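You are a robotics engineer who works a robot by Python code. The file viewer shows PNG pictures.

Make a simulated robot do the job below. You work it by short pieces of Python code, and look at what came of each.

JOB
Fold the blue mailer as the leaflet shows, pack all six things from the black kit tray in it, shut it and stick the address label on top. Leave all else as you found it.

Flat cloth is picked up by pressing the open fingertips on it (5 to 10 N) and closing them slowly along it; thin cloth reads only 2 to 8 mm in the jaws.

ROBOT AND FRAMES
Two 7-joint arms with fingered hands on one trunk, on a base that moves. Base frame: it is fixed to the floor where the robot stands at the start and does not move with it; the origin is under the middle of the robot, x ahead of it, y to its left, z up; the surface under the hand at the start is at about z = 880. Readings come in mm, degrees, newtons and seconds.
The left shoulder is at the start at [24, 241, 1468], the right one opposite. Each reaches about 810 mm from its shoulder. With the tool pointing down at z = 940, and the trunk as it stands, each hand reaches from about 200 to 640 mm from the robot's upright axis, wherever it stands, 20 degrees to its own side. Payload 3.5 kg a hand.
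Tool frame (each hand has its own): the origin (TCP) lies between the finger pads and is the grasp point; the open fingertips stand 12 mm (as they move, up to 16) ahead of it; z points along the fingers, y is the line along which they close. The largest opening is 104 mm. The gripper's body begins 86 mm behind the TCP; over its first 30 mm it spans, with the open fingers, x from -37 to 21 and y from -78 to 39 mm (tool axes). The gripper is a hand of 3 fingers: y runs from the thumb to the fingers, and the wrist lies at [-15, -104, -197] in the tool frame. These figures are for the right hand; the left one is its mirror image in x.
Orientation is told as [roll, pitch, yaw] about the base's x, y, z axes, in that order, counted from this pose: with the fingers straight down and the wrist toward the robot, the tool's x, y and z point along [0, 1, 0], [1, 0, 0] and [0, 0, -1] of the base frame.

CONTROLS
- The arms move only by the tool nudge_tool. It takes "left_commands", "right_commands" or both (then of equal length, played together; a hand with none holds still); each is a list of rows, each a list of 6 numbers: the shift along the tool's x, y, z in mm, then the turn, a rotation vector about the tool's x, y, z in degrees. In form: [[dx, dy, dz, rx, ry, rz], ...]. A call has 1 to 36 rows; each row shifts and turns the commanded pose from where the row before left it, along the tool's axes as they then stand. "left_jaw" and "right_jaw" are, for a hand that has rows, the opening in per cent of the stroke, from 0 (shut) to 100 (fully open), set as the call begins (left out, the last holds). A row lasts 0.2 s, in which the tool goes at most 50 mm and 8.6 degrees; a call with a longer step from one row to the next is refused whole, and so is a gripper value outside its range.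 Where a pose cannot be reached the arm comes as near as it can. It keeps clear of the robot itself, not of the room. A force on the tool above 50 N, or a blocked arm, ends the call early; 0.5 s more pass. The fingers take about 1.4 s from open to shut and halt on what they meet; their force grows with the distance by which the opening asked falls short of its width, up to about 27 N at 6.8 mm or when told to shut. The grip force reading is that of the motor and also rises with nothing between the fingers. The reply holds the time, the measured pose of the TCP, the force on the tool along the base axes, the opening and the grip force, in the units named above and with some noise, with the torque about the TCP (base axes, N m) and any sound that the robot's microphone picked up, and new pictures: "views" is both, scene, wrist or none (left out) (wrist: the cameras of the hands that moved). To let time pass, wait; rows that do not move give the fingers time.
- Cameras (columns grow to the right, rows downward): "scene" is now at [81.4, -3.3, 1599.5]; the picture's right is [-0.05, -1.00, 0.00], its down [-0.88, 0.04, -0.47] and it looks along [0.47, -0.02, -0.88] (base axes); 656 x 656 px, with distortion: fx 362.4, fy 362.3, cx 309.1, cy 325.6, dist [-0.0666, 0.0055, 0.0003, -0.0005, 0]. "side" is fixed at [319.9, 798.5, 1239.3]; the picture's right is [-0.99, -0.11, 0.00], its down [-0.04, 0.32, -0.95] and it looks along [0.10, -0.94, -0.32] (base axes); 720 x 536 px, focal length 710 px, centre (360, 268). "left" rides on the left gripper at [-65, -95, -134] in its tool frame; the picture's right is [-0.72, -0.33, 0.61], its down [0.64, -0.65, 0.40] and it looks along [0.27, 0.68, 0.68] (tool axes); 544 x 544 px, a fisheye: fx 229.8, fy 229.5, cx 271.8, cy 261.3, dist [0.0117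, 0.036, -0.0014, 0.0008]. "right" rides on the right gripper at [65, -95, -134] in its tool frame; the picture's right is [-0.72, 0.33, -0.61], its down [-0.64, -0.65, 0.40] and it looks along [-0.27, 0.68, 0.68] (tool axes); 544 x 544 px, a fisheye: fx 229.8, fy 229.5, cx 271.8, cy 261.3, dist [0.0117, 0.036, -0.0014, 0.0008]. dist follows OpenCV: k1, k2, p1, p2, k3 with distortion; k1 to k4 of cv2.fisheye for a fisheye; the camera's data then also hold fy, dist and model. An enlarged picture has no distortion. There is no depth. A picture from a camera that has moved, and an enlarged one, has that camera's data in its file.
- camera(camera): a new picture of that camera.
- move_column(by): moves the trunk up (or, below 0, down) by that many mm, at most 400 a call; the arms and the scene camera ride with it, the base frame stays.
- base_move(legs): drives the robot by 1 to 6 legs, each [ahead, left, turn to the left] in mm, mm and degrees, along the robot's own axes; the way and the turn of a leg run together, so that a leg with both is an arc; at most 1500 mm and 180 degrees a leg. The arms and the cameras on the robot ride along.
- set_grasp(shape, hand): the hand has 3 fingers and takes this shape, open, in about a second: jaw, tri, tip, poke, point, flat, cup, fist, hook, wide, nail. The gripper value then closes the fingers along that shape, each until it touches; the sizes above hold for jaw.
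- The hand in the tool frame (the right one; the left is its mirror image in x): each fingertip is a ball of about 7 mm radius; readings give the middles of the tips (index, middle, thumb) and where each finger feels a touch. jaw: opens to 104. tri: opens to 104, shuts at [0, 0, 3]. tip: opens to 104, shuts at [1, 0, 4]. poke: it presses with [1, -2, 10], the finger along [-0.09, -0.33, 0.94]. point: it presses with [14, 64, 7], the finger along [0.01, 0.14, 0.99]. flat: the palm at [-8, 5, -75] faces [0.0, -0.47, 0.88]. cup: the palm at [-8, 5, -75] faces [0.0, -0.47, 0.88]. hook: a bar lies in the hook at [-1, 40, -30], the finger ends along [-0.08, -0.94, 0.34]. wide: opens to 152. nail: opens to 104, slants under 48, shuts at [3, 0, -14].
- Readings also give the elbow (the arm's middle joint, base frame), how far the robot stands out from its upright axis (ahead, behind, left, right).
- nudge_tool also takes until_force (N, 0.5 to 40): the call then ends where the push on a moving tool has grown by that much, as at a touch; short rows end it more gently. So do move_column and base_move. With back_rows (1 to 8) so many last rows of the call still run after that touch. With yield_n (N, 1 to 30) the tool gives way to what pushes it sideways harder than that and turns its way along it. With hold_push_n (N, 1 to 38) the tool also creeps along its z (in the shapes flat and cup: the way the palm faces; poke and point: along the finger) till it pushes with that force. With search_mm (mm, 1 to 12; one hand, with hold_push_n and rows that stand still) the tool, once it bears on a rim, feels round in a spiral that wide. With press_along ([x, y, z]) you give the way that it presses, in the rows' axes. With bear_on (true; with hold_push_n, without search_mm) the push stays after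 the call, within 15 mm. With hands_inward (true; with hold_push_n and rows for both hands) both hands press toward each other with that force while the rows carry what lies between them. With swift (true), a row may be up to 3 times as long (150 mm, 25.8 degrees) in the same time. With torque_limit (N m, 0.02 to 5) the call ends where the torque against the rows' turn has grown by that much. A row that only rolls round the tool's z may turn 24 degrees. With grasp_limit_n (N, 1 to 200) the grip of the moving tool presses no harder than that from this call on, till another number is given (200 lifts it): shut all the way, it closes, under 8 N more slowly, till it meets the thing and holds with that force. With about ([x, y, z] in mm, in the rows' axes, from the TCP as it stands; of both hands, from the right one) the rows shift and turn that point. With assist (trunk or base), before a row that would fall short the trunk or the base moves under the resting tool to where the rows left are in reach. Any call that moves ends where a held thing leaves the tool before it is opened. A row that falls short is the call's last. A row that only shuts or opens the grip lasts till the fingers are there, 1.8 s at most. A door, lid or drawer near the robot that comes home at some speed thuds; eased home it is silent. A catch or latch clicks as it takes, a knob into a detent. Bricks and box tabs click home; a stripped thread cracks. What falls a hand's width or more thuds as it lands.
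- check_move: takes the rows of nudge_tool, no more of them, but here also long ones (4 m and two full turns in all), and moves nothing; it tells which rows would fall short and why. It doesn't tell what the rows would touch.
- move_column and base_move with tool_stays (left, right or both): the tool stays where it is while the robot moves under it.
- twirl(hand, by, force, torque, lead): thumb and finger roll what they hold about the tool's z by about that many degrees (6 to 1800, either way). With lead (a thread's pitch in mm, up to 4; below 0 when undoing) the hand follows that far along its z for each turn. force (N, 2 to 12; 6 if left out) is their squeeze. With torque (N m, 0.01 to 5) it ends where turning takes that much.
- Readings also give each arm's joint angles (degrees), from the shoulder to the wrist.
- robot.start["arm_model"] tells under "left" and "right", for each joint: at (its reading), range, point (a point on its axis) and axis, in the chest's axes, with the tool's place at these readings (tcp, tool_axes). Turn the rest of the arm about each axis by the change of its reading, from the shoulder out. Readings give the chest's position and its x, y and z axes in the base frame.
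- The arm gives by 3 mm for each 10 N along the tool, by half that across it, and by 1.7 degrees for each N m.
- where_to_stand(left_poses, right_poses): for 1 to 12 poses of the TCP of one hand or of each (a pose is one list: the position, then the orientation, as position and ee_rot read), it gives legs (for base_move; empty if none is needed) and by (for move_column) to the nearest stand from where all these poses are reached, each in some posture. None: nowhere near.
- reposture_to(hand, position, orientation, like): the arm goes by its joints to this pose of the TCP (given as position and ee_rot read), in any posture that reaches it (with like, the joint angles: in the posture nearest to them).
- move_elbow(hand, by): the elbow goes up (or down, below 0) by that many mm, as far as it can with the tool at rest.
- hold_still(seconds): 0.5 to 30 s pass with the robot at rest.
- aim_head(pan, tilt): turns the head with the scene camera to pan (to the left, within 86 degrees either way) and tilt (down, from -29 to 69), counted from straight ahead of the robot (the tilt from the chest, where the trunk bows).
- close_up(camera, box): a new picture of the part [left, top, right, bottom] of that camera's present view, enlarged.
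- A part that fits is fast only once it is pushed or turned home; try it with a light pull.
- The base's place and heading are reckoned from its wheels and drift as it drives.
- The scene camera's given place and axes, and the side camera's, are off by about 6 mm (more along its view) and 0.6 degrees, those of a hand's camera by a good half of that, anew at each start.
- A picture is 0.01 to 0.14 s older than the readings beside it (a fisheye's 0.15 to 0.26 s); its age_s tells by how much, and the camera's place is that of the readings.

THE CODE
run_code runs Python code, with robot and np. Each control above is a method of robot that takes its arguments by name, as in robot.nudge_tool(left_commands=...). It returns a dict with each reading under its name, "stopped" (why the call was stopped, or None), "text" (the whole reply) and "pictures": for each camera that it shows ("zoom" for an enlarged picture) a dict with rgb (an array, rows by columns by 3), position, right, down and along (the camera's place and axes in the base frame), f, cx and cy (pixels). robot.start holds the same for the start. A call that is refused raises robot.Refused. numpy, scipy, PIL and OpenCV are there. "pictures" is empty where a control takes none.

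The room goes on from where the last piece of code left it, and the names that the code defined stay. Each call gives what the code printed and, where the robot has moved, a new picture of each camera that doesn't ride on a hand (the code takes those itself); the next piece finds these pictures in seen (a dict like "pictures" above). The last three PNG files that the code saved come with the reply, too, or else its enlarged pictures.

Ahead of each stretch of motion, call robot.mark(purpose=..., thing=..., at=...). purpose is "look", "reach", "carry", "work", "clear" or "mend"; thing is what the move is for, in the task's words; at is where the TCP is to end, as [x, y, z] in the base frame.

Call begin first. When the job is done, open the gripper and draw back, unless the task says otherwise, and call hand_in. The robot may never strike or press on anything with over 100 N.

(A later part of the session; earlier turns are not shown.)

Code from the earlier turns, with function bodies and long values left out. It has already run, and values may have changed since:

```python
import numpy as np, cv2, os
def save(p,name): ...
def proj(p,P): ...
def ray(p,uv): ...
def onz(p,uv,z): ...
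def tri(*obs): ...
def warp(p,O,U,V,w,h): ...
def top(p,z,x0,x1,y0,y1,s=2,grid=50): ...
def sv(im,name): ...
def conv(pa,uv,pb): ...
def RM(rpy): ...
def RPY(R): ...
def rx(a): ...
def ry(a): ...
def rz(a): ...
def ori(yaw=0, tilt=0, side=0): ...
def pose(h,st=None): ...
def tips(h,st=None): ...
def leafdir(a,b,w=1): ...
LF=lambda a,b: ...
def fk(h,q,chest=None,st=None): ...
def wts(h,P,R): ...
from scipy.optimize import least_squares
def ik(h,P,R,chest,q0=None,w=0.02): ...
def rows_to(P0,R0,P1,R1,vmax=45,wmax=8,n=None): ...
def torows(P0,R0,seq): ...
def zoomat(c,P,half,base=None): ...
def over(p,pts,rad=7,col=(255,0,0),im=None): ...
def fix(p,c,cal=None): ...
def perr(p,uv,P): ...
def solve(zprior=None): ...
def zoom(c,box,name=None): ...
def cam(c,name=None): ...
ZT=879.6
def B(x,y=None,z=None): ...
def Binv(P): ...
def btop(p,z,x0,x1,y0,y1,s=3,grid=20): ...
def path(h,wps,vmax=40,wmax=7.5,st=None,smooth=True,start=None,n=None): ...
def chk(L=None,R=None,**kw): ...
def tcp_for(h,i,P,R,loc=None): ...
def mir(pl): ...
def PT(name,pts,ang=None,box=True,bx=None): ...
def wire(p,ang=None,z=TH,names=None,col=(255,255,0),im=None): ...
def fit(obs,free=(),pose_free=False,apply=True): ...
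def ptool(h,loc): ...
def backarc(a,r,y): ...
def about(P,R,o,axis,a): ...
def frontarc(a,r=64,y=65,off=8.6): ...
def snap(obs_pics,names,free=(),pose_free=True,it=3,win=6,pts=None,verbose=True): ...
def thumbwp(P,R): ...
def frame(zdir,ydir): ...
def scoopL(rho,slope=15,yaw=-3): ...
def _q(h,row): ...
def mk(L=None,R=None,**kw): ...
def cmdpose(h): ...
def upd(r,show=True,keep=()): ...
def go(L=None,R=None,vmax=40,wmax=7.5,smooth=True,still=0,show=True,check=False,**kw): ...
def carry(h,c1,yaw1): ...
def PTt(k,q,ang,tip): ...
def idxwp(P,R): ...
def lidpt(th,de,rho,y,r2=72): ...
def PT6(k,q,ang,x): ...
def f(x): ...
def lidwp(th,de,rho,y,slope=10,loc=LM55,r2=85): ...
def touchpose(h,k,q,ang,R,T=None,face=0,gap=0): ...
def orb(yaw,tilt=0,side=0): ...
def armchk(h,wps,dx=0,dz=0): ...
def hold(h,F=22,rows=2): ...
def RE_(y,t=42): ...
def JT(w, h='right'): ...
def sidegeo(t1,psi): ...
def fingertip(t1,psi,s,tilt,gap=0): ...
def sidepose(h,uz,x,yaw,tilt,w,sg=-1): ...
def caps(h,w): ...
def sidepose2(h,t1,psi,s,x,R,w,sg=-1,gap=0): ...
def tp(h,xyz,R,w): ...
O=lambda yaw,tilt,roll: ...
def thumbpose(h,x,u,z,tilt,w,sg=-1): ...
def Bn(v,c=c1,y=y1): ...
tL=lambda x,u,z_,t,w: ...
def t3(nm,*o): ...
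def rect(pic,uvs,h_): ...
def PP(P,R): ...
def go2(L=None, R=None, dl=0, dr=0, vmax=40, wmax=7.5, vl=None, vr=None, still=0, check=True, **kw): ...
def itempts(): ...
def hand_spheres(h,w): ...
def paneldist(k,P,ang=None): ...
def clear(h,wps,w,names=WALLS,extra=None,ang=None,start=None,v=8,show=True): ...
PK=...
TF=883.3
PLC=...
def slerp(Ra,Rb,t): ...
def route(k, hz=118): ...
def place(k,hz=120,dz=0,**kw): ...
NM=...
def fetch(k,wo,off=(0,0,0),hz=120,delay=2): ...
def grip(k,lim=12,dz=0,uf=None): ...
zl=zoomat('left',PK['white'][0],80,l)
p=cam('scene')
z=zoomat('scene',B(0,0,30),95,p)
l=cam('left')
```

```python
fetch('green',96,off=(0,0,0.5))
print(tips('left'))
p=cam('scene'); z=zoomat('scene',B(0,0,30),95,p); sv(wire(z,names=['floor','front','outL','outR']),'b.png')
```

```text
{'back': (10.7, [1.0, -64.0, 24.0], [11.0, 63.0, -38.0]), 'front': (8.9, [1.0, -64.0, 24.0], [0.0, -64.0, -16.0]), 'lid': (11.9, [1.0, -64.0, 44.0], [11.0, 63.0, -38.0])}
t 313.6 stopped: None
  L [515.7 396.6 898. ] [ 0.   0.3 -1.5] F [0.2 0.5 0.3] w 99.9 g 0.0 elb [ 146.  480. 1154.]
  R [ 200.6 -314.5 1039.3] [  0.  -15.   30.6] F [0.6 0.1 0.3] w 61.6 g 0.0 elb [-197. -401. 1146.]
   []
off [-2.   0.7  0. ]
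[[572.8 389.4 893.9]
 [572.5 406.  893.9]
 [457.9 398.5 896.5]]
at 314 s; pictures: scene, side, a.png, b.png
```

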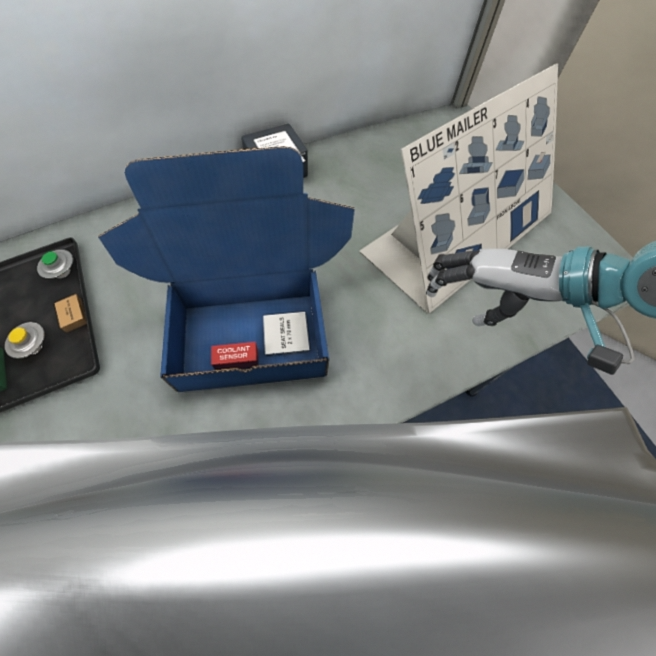

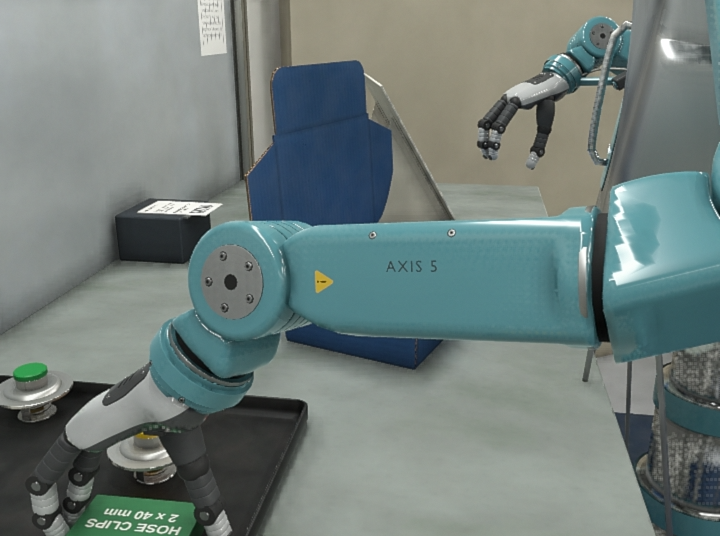

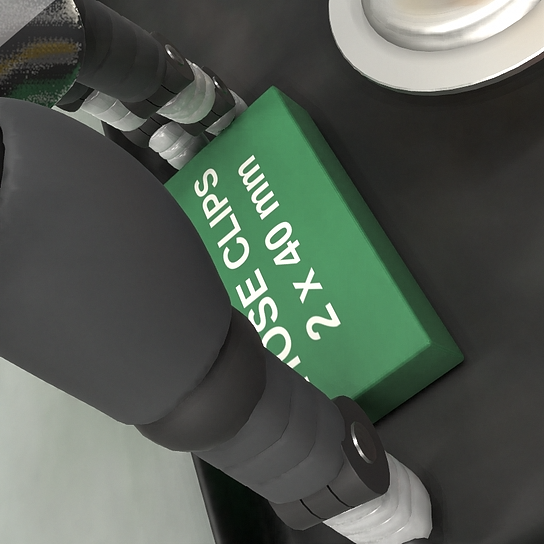

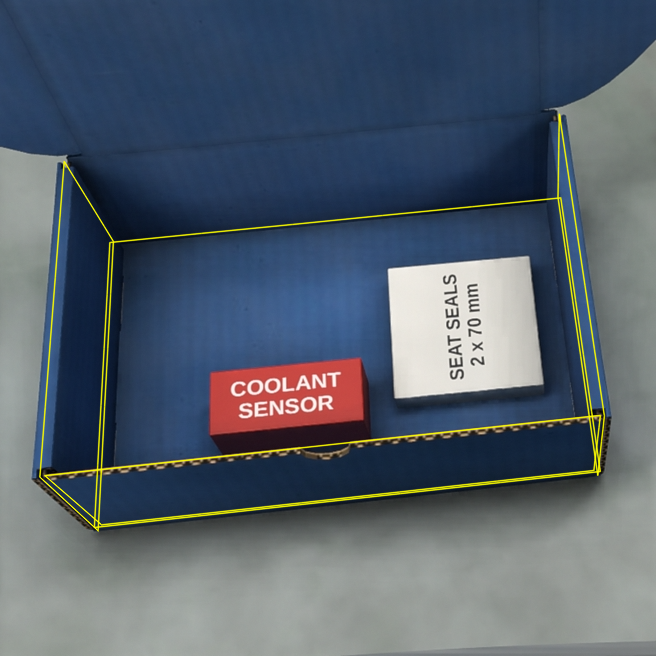

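```python
print('white',[Binv(onz(z,uv,ZT+15)).round(1).tolist() for uv in [(388,269),(529,256),(542,385),(395,398)]])
print('red',[Binv(onz(z,uv,ZT+32.6)).round(1).tolist() for uv in [(210,373),(360,358),(363,419),(210,434)]])
grip('green')
place('green',dz=0.3)
l=cam('left'); sv(l['rgb'],'a.png')
```

```text
white [[39.6, -27.3, 15.0], [38.9, -102.8, 15.0], [-36.7, -101.1, 15.0], [-35.2, -26.6, 15.0]]
red [[-19.0, 62.0, 32.6], [-19.4, -12.0, 32.6], [-52.2, -11.9, 32.6], [-51.4, 61.7, 32.6]]
t 315.1 stopped: None
  L [515.7 396.3 898.3] [ 0.   0.3 -1.5] F [0.2 0.5 0.9] w 82.3 g 11.8 elb [ 146.  480. 1154.]
  R [ 200.6 -314.5 1039.2] [  0.  -15.   30.6] F [1.1 0.5 0.5] w 61.6 g 0.0 elb [-197. -401. 1146.]
[[-5.9, 43.5, 3.8], [10.8, 43.0, 3.8], [0.3, -42.3, 1.3]]
{'front': (8.1, [-2.0, -67.0, 31.0], [0.0, -62.0, -16.0])}
t 320.0 stopped: None
  L [ 335.7 -110.4  912.8] [ -0.2  -0.1 -20.9] F [ 0.8 -0.1  2.5] w 82.2 g 11.8 elb [ 211.  214. 1045.]
  R [ 200.5 -314.3 1039.3] [  0.  -15.   30.6] F [ 0.1 -0.2 -0.2] w 61.6 g 0.0 elb [-197. -401. 1146.]
   ['left_touch: [[-6.2, 43.3, 4.4], [11.0, 43.1, 4.8], [-0.4, -42.1, 1.9]]']
at [ -2.6 -69.7  33.2] aim [ -2.  -67.   30.6]
at 320 s; pictures: scene, side, a.png
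```

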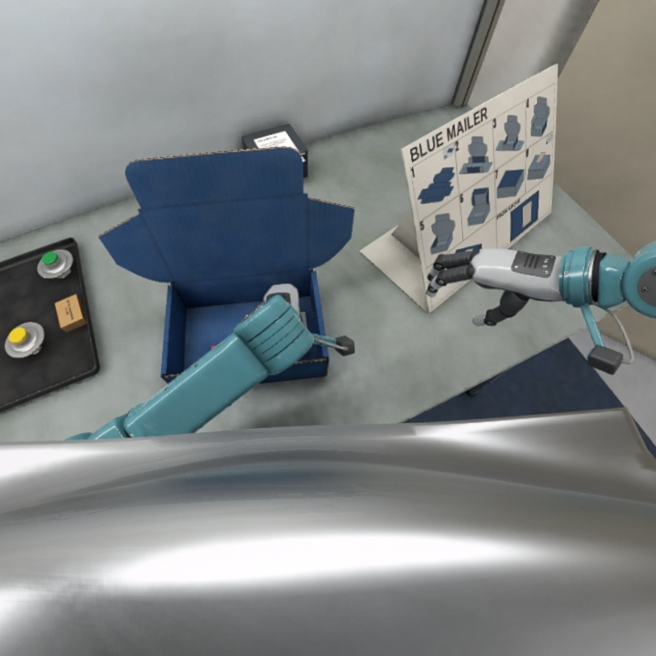

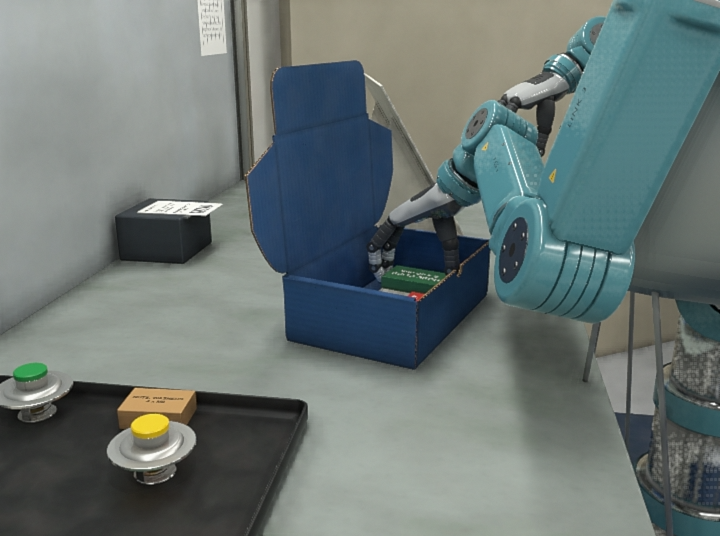

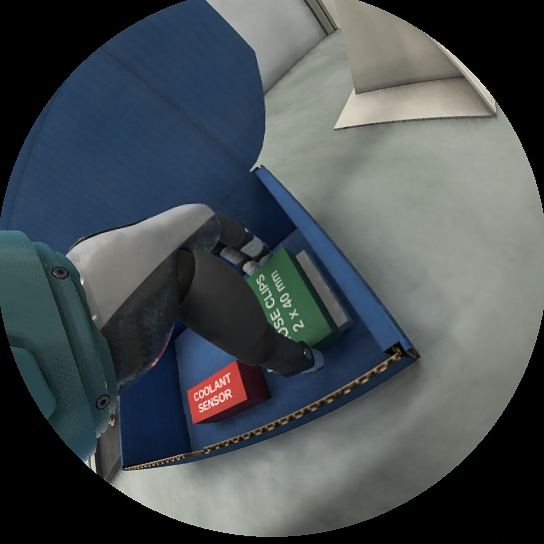

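```python
fetch('brown',91,off=(0,0,0.3))
print(tips('left'))
p=cam('scene'); z=zoomat('scene',B(0,0,30),95,p); sv(wire(z,names=['floor','front','outL','outR']),'b.png')
s=cam('side'); zs=zoomat('side',B(0,-60,30),50,s); sv(zs['rgb'],'c.png')
```

```text
{'front': (8.8, [-2.0, -67.0, 38.0], [0.0, -62.0, -16.0])}
t 325.2 stopped: None
  L [562.7 232.5 899.8] [ 0.  -0.2  0.3] F [-0.3 -0.4  0.7] w 95.1 g 0.0 elb [ 231.  406. 1109.]
  R [ 200.5 -314.5 1039.2] [  0.  -15.   30.6] F [-0.5 -0.1  0.2] w 61.6 g 0.2 elb [-197. -401. 1146.]
   []
off [-3.   0.   0.3]
[[617.  226.7 896.3]
 [616.2 244.1 896.1]
 [506.7 231.9 896.2]]
at 325 s; pictures: scene, side, a.png, b.png, c.png
```

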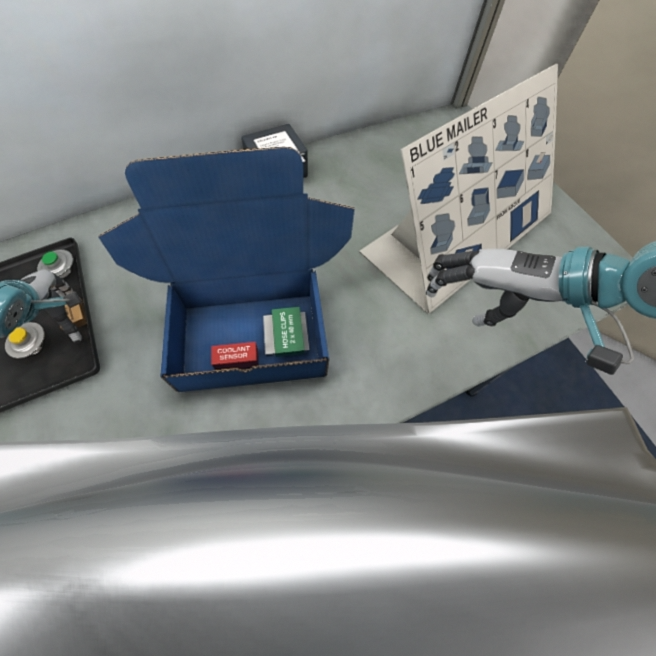

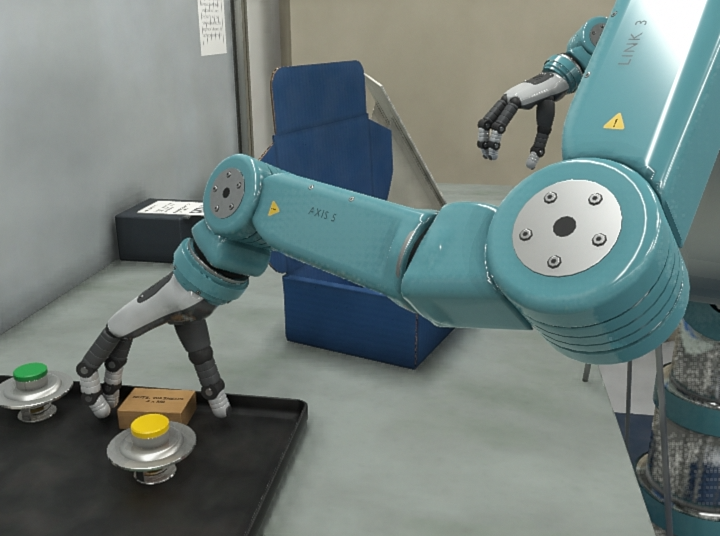

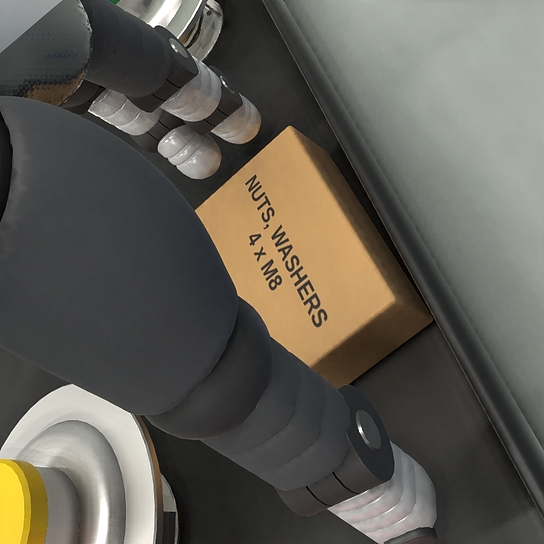

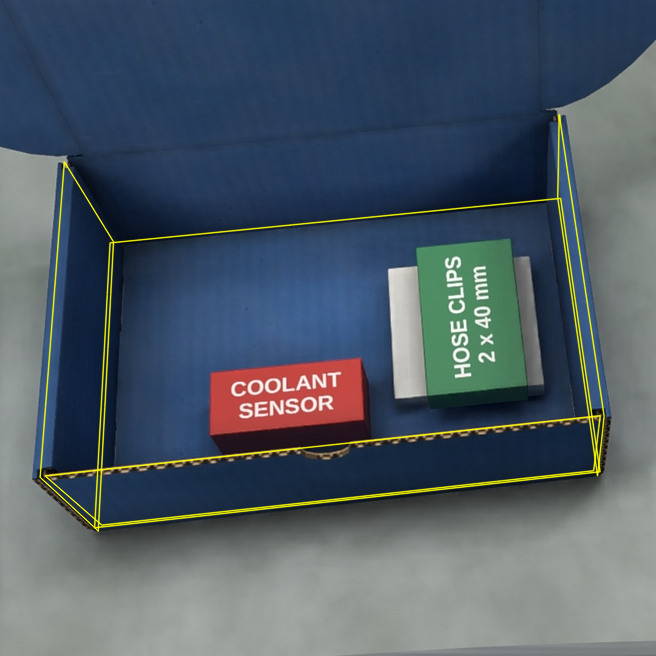

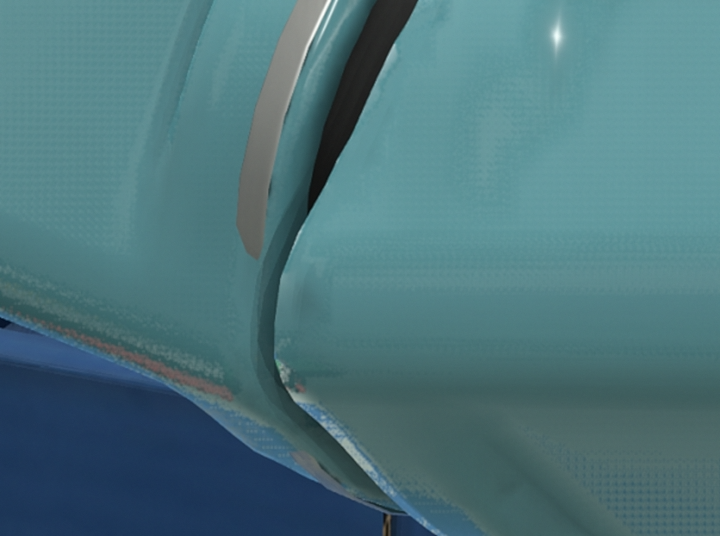

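```python
def shut(lim=12):
    r=upd(robot.nudge_tool(left_commands=[[0.]*6],left_jaw=0,grasp_limit_n=lim),keep=('left','right')); print(r.get('left_touch')); return r
shut()
PLC['brown']=(B(-1,-66,899.5-TF+35.0),orb(0),68)
place('brown')
l=cam('left'); sv(l['rgb'],'a.png')
```

```text
t 327.3 stopped: None
  L [562.6 232.7 900. ] [ 0.  -0.3  0.4] F [0.4 0.2 0.5] w 54.4 g 11.9 elb [ 228.  409. 1109.]
  R [ 200.6 -314.5 1039.2] [  0.  -15.   30.6] F [ 0.6 -0.7  0.2] w 61.6 g 0.1 elb [-197. -401. 1146.]
[[-5.8, 26.5, 4.9], [10.9, 26.8, 4.3], [0.1, -32.5, 3.1]]
{}
t 331.3 stopped: None
  L [ 341.6 -108.6  932.3] [ -0.2  -0.2 -21.2] F [0.7 0.5 4.4] w 53.3 g 12.6 elb [ 218.  210. 1051.]
  R [ 200.3 -314.2 1039.5] [ -0.1 -15.   30.6] F [-0.2  0.2  0.1] w 61.6 g 0.0 elb [-198. -400. 1147.]
   ['left_touch: [[-6.0, 27.1, 3.6], [11.5, 26.5, 4.0], [-0.4, -33.0, 3.4]]']
at [  2.3 -65.9  52.7] aim [ -1.  -66.   51.7]
at 331 s; pictures: scene, side, a.png
```

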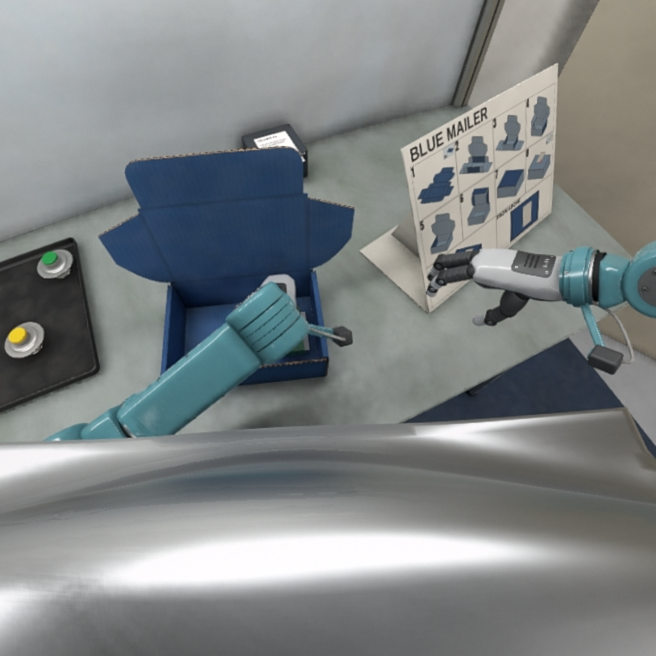

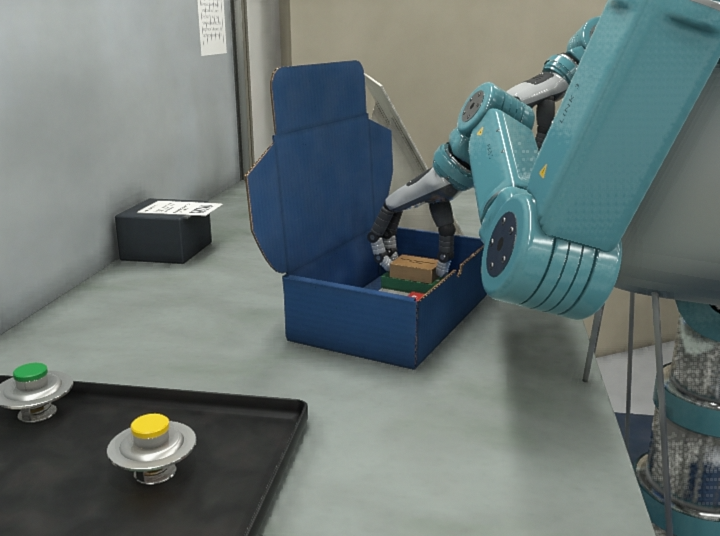

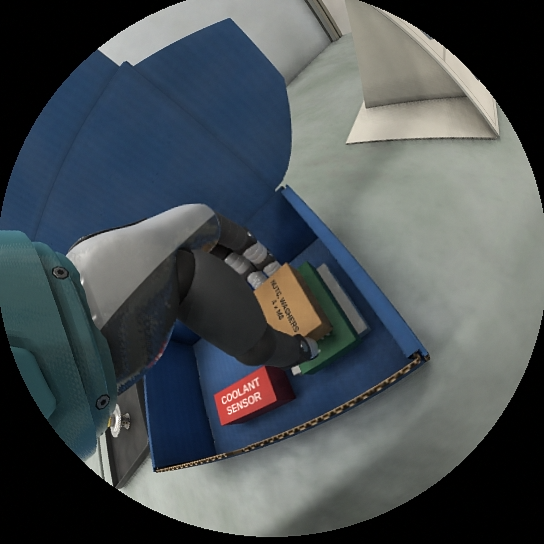

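```python
PK['yellow']=(PK['yellow'][0]+[0,-.5,0],PK['yellow'][1],68)
fetch('yellow',68,off=(2,0,0.3),hz=124)
print(tips('left'))
p=cam('scene'); z=zoomat('scene',B(0,0,30),95,p); sv(wire(z,names=['floor','front','outL','outR']),'b.png')
s=cam('side'); zs=zoomat('side',PK['yellow'][0],80,s); sv(zs['rgb'],'c.png')
```

```text
{}
t 337.6 stopped: None
  L [540.1 310.6 928.1] [ -0.2   0.  -15.3] F [0.2 0.1 0.4] w 73.0 g 0.1 elb [ 203.  483. 1172.]
  R [ 200.6 -314.5 1039.3] [  0.  -15.   30.6] F [-0.3 -0.6  0.6] w 61.6 g 0.0 elb [-195. -400. 1143.]
   []
off [2.3 0.  0.1]
[[580.  293.4 923.4]
 [585.2 310.1 924.1]
 [498.6 321.7 925.6]]
at 338 s; pictures: scene, side, a.png, b.png, c.png
```

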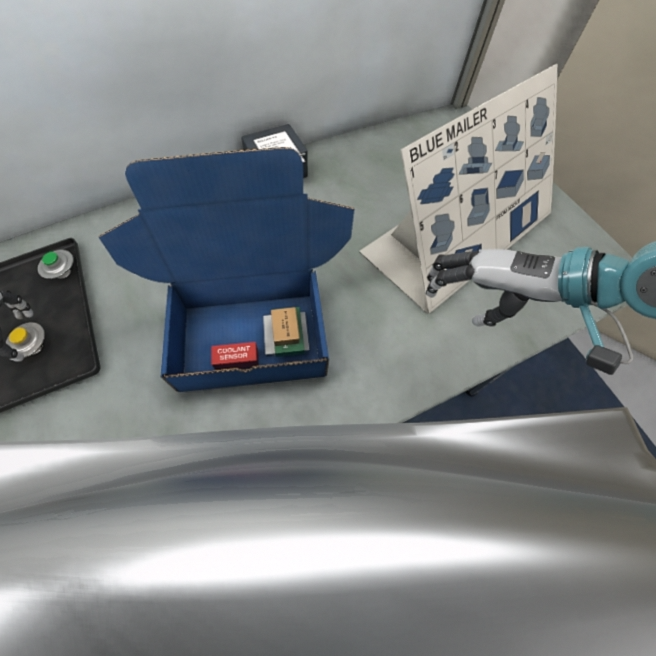

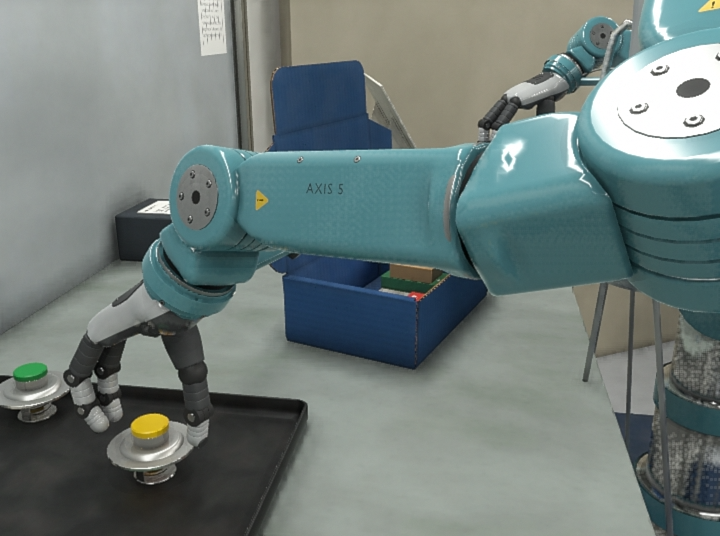

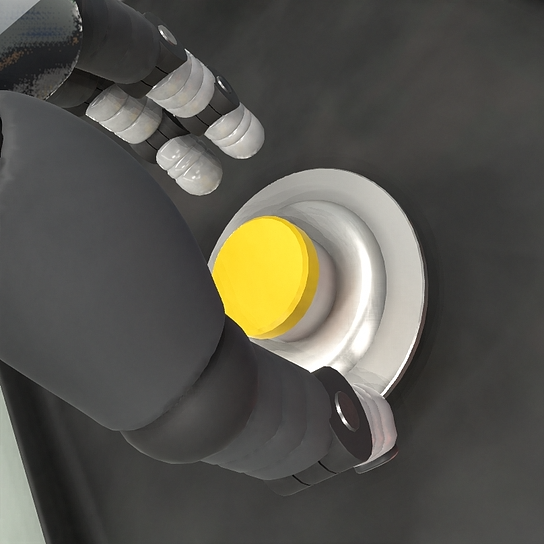

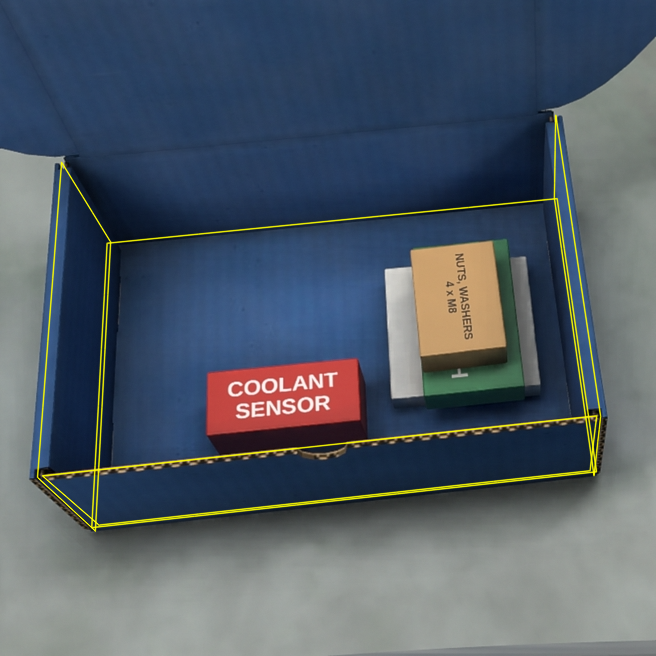

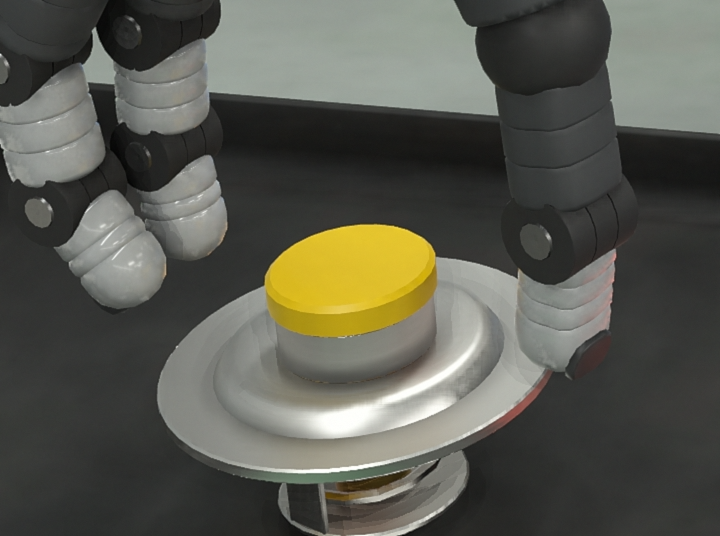

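```python
l=cam('left'); zl=zoomat('left',PK['yellow'][0]+[2,0,.3],80,l)
Pm,Rm=pose('left'); Xc,e=tri((zl,(259,277)),(zs,(351,267))); print(Xc,e,'in tool',(Xc-Pm)@Rm,(onz(zl,(259,277),929.3)-Pm)@Rm)
Pc,Rc=cmdpose('left')
robot.mark(purpose='reach',thing=NM['yellow'],at=PK['yellow'][0].tolist())
go2(L=[(Pc+[-1.8,0,-1.3],Rc)],left_jaw=0,grasp_limit_n=14,still=5)
l=cam('left'); zl=zoomat('left',PK['yellow'][0],70,l); sv(zl['rgb'],'a.png')
s=cam('side'); zs=zoomat('side',PK['yellow'][0],80,s); sv(zs['rgb'],'c.png')
```

```text
[536.1 316.  931. ] [1.3, 1.3] in tool [ 4.1 -5.3 -2.9] [ 4.3 -5.7 -1.2]
t 339.3 stopped: None
  L [538.5 309.3 926.3] [ -0.1  -0.1 -15.3] F [ 0.2 -1.1  0.4] w 32.1 g 0.0 elb [ 200.  483. 1174.]
  R [ 200.6 -314.5 1039.2] [  0.  -15.   30.6] F [0.3 0.3 0. ] w 61.6 g 0.1 elb [-195. -400. 1143.]
   []
at 339 s; pictures: scene, side, a.png, c.png
```

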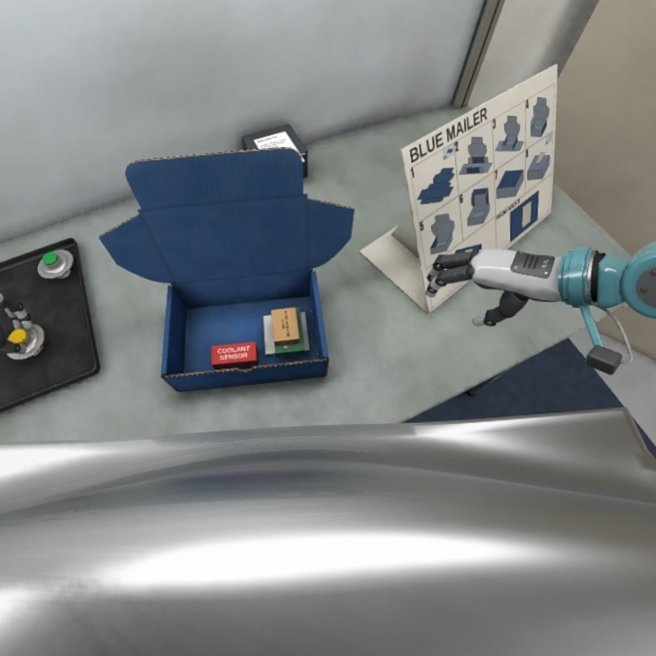

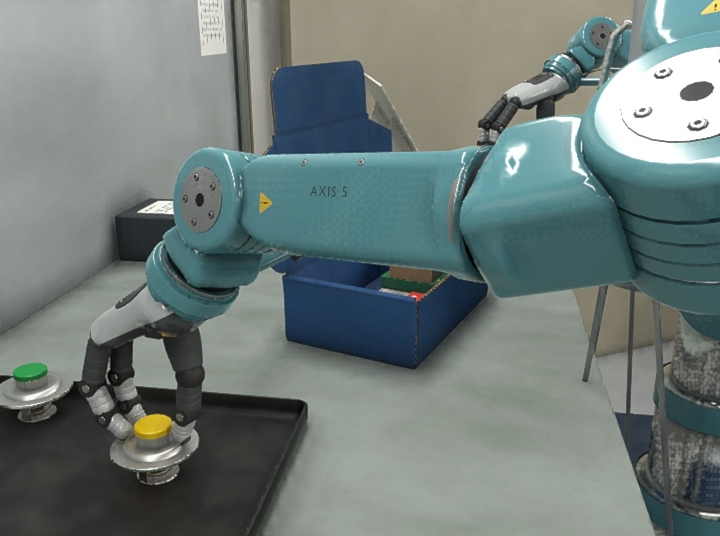

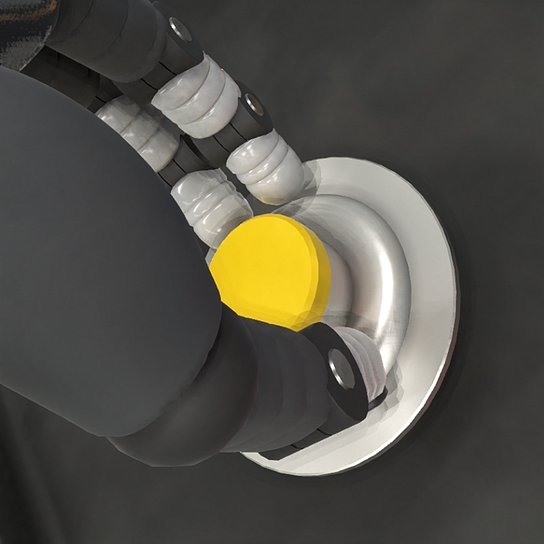

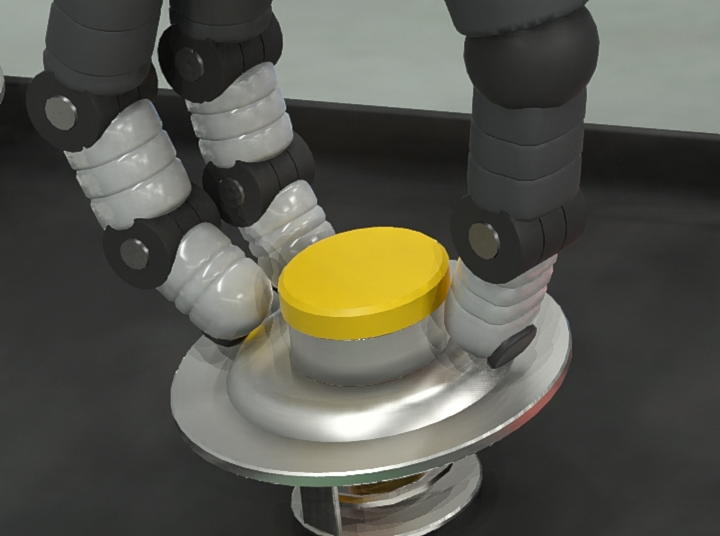

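```python
r=upd(robot.nudge_tool(left_commands=[[0.]*6]*2),keep=('left','right')); print(r.get('left_touch'),r['left_fingertips'])
l=cam('left'); zl=zoomat('left',PK['yellow'][0],70,l); sv(zl['rgb'],'a.png')
s=cam('side'); zs=zoomat('side',PK['yellow'][0],80,s); sv(zs['rgb'],'c.png')
```

```text
t 340.4 stopped: None
  L [538.3 309.5 925.9] [ -0.1   0.  -15.3] F [ 0.2 -0.4 -0.5] w 18.4 g 13.6 elb [ 200.  483. 1174.]
  R [ 200.7 -314.4 1039.2] [  0.  -15.   30.6] F [ 0.4 -0.5  0.3] w 61.6 g 0.1 elb [-198. -398. 1144.]
None [[-5.3, 6.2, 1.1], [10.8, 13.8, 2.2], [-0.4, -7.1, 0.2]]
at 341 s; pictures: scene, side, a.png, c.png
```

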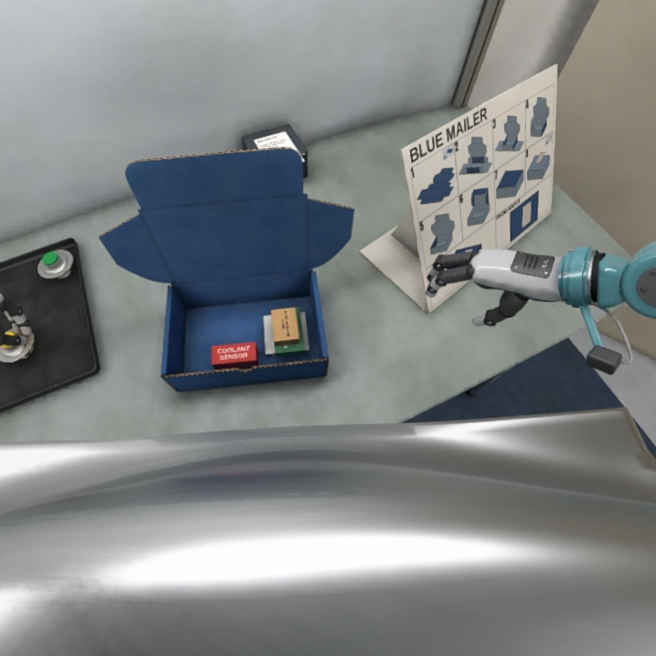

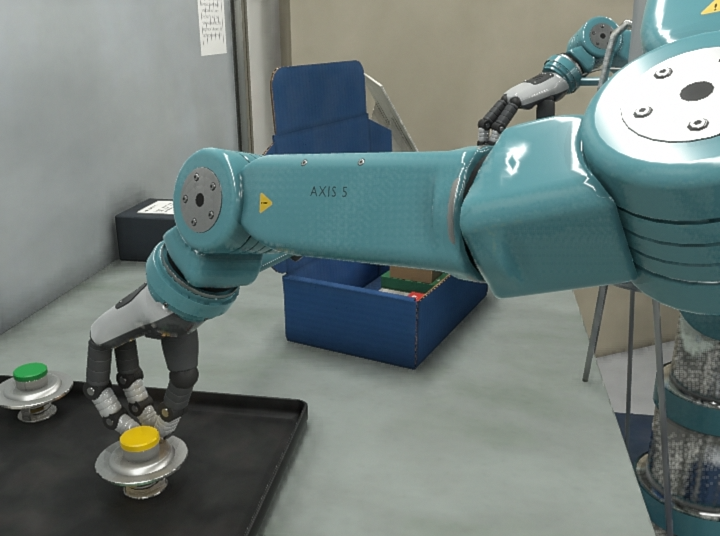

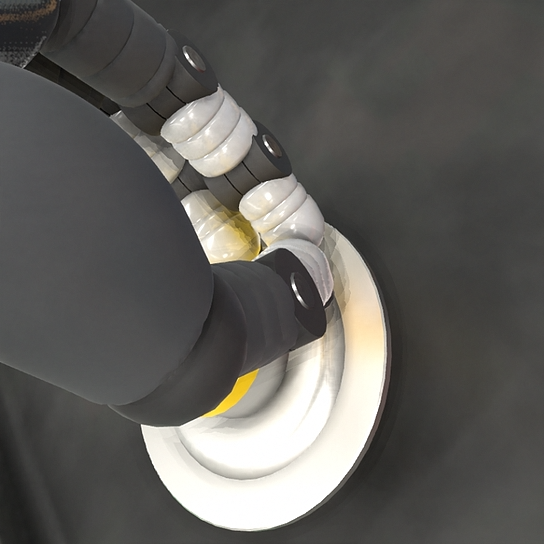

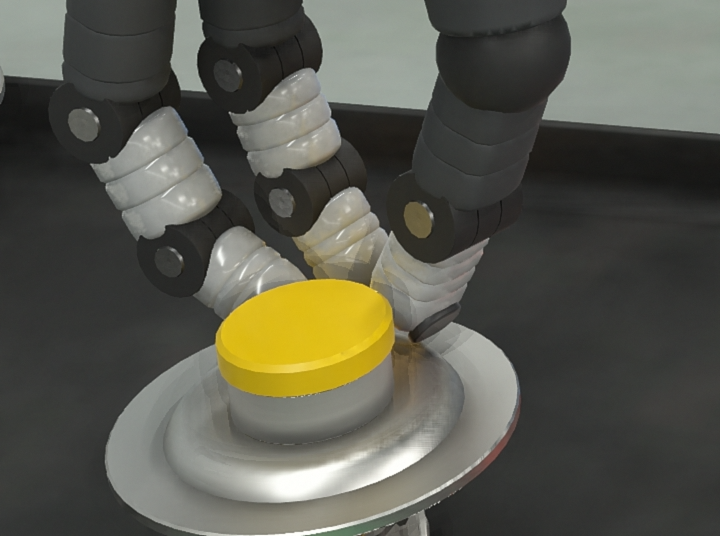

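```python
def blob(pic,kind):
    im=pic['rgb'].astype(int); r_,g_,b_=im[...,0],im[...,1],im[...,2]
    m=((r_>150)&(g_>120)&(b_<0.45*g_)) if kind=='y' else ((g_>90)&(r_<0.6*g_)&(b_<0.75*g_))
    n,lab,st,ce=cv2.connectedComponentsWithStats(m.astype(np.uint8)); i=1+st[1:,4].argmax(); return (lab==i).astype(np.uint8)
def capfit(pics,kind,x0,rad=15.3,hh=6.,ztop=929.3,free=False):
    # fit the outline of a short cylinder to the coloured blob; hidden parts fall inside and are ignored
    C=[max(cv2.findContours(blob(q,kind),cv2.RETR_EXTERNAL,cv2.CHAIN_APPROX_NONE)[0],key=len)[:,0].astype(np.float32) for q in pics]
    a=np.linspace(0,2*np.pi,60,endpoint=False)
    def f(x):
        r_,zt=(x[2],x[3]) if free else (rad,ztop); out=[]
        pts=np.concatenate([np.c_[x[0]+r_*np.cos(a),x[1]+r_*np.sin(a),np.full(60,zz)] for zz in (zt-.6,zt-hh)])
        for q,c in zip(pics,C):
            H=cv2.convexHull(proj(q,pts).astype(np.float32)); sc=q['f']/np.linalg.norm(q['position']-pts[0]); cc=cv2.convexHull(c)[:,0]
            out.append(np.array([cv2.pointPolygonTest(H,(float(u),float(v)),True) for u,v in cc])/sc)
        return np.concatenate(out)
    s_=least_squares(f,list(x0[:2])+([rad,ztop] if free else []),loss='cauchy',f_scale=.4,diff_step=1e-4); return s_.x,np.median(np.abs(s_.fun))
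p=cam('scene'); s=cam('side'); l=cam('left')
g=np.array([546,335,925.]); zp=zoomat('scene',g,28,p); zs=zoomat('side',g,70,s); zl=zoomat('left',g,70,l)
sv(zp['rgb'],'a.png'); sv(zs['rgb'],'b.png'); sv(zl['rgb'],'c.png')
print(capfit([zs],'y',g),capfit([zp],'y',g),capfit([zs,zp],'y',g,free=True))
r=upd(robot.camera(camera='left'),show=False,keep=('left','right')) if False else None
print(pose('left')[0],tips('left'))
```

```text
(array([541.2, 328.7]), np.float64(0.7204747994114813)) (array([536.4, 335.9]), np.float64(2.449472436660862)) (array([539. , 332.5,  14.2, 931.2]), np.float64(0.1301024977298419))
[538.3 309.5 925.9] [[542.9 302.7 924.8]
 [554.5 316.3 923.7]
 [531.3 311.  925.7]]
at 341 s; pictures: a.png, b.png, c.png
```

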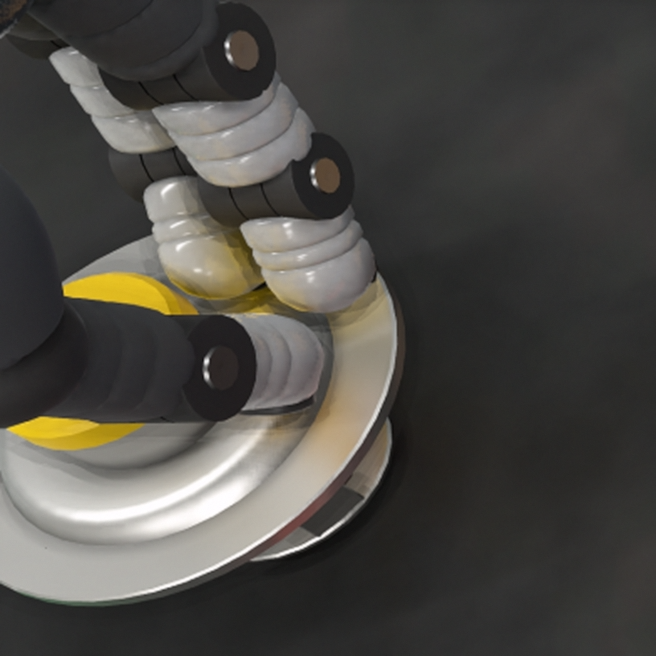

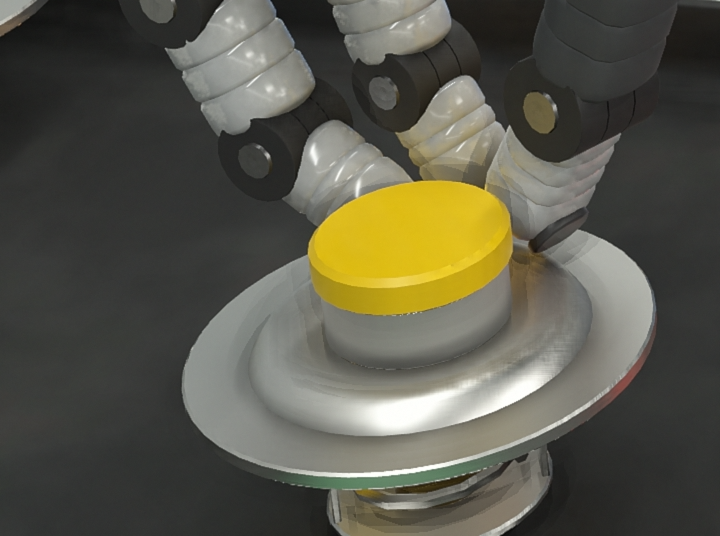

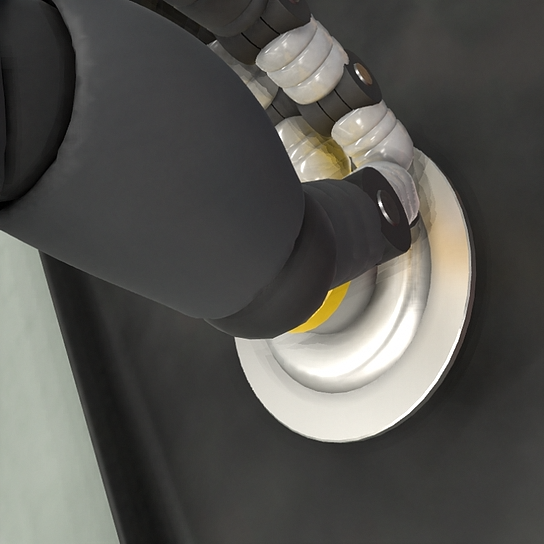

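```python
Pm,Rm=pose('left'); Pc,Rc=cmdpose('left')
tgt=np.array([539,332.5,927.]); d=tgt-Rm@[1.5,0,0]-Pm
robot.mark(purpose='mend',thing=NM['yellow'],at=(Pm+d).tolist())
go2(L=[(Pc+d,Rc)],dl=2,vmax=12,left_jaw=50)
def capview(kind,g):
    p=cam('scene'); s=cam('side'); l=cam('left')
    zp=zoomat('scene',g,28,p); zs=zoomat('side',g,70,s); zl=zoomat('left',g,60,l)
    sv(zp['rgb'],'a.png'); sv(over(zs,tips('left')),'b.png'); sv(over(zl,tips('left')),'c.png')
    Pm,Rm=pose('left')
    for nm,pics in (('side+scene',[zs,zp]),('side+hand',[zs,zl]),('all',[zs,zp,zl])):
        try:
            x,e=capfit(pics,kind,g,free=True); print(nm,x,round(e,2),'tool',(np.r_[x[:2],x[3]]-Pm)@Rm)
        except Exception as ex_: print(nm,ex_)
    return zp,zs,zl
zp,zs,zl=capview('y',tgt)
```

```text
t 342.7 stopped: None
  L [537.3 331.2 928.3] [ -0.2   0.  -15.3] F [-0.9  0.   0.3] w 52.4 g 0.2 elb [ 194.  492. 1185.]
  R [ 200.5 -314.4 1039.3] [  0.  -15.   30.6] F [ 0.   0.  -0.1] w 61.6 g 0.1 elb [-196. -403. 1145.]
   []
side+scene [538.3 332.6  14.6 930.8] 0.45 tool [ 1.6  0.6 -2.5]
side+hand [536.6 337.7  14.1 934.4] 0.2 tool [ 6.  -2.3 -6.2]
all [538.7 333.1  14.4 931.4] 0.52 tool [ 2.2  0.9 -3.1]
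at 343 s; pictures: scene, side, a.png, b.png, c.png
```

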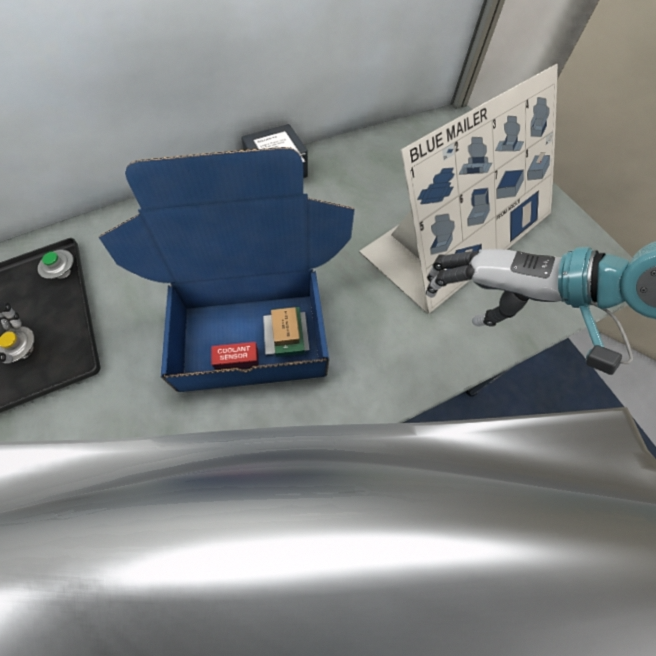

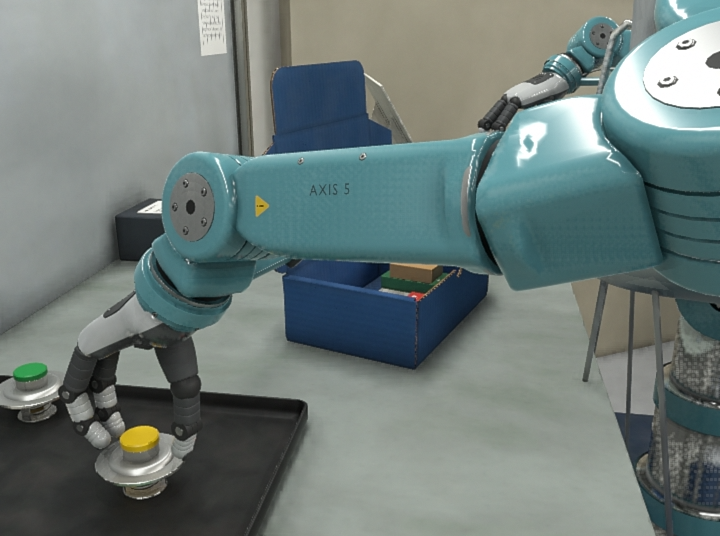

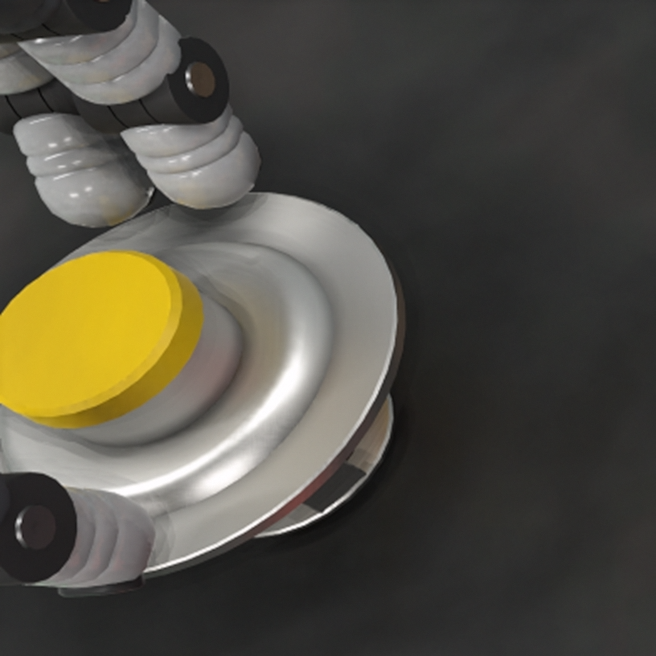

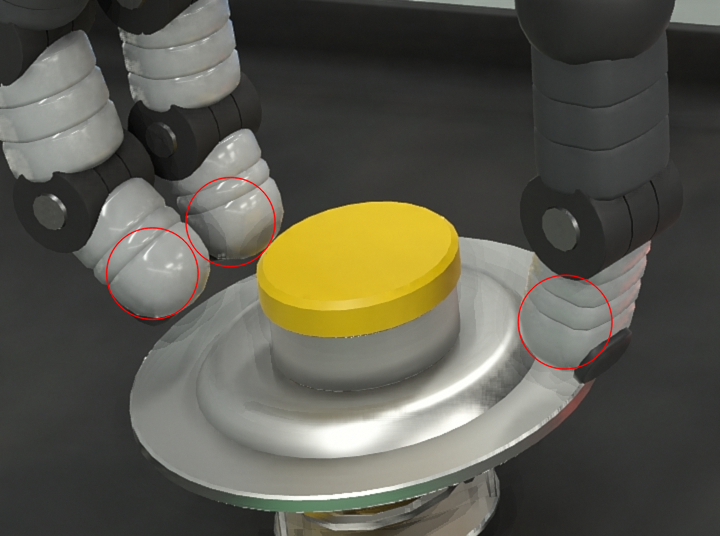

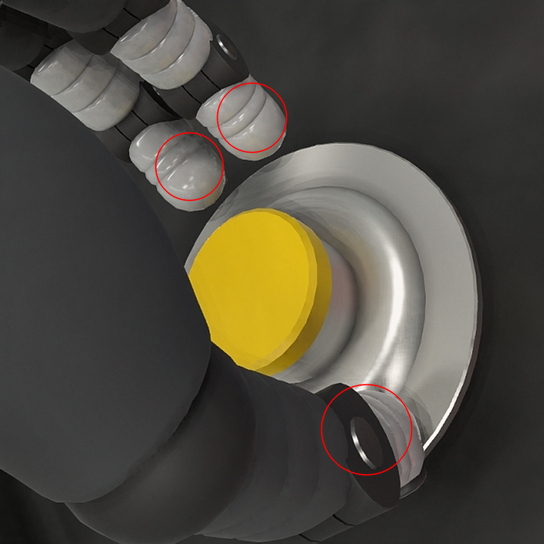

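```python
Pc,Rc=cmdpose('left')
go2(L=[(Pc+Rc@[4.2,0.3,0.3],Rc)],vmax=12)
zp,zs,zl=capview('y',tgt)
```

```text
t 343.3 stopped: None
  L [539.4 333.7 927.9] [ -0.2   0.  -15.3] F [-0.7  0.5  0.5] w 52.4 g 0.1 elb [ 193.  492. 1190.]
  R [ 200.6 -314.4 1039.2] [  0.  -15.   30.6] F [ 0.1  0.4 -0.6] w 61.6 g 0.0 elb [-196. -403. 1145.]
   []
side+scene [538.4 332.5  14.6 930.9] 0.41 tool [-1.4 -0.7 -3. ]
side+hand [537.3 335.3  14.3 932.8] 0.39 tool [ 1.  -2.4 -4.9]
all [538.5 332.7  14.6 931. ] 0.61 tool [-1.2 -0.6 -3.1]
at 343 s; pictures: scene, side, a.png, b.png, c.png
```

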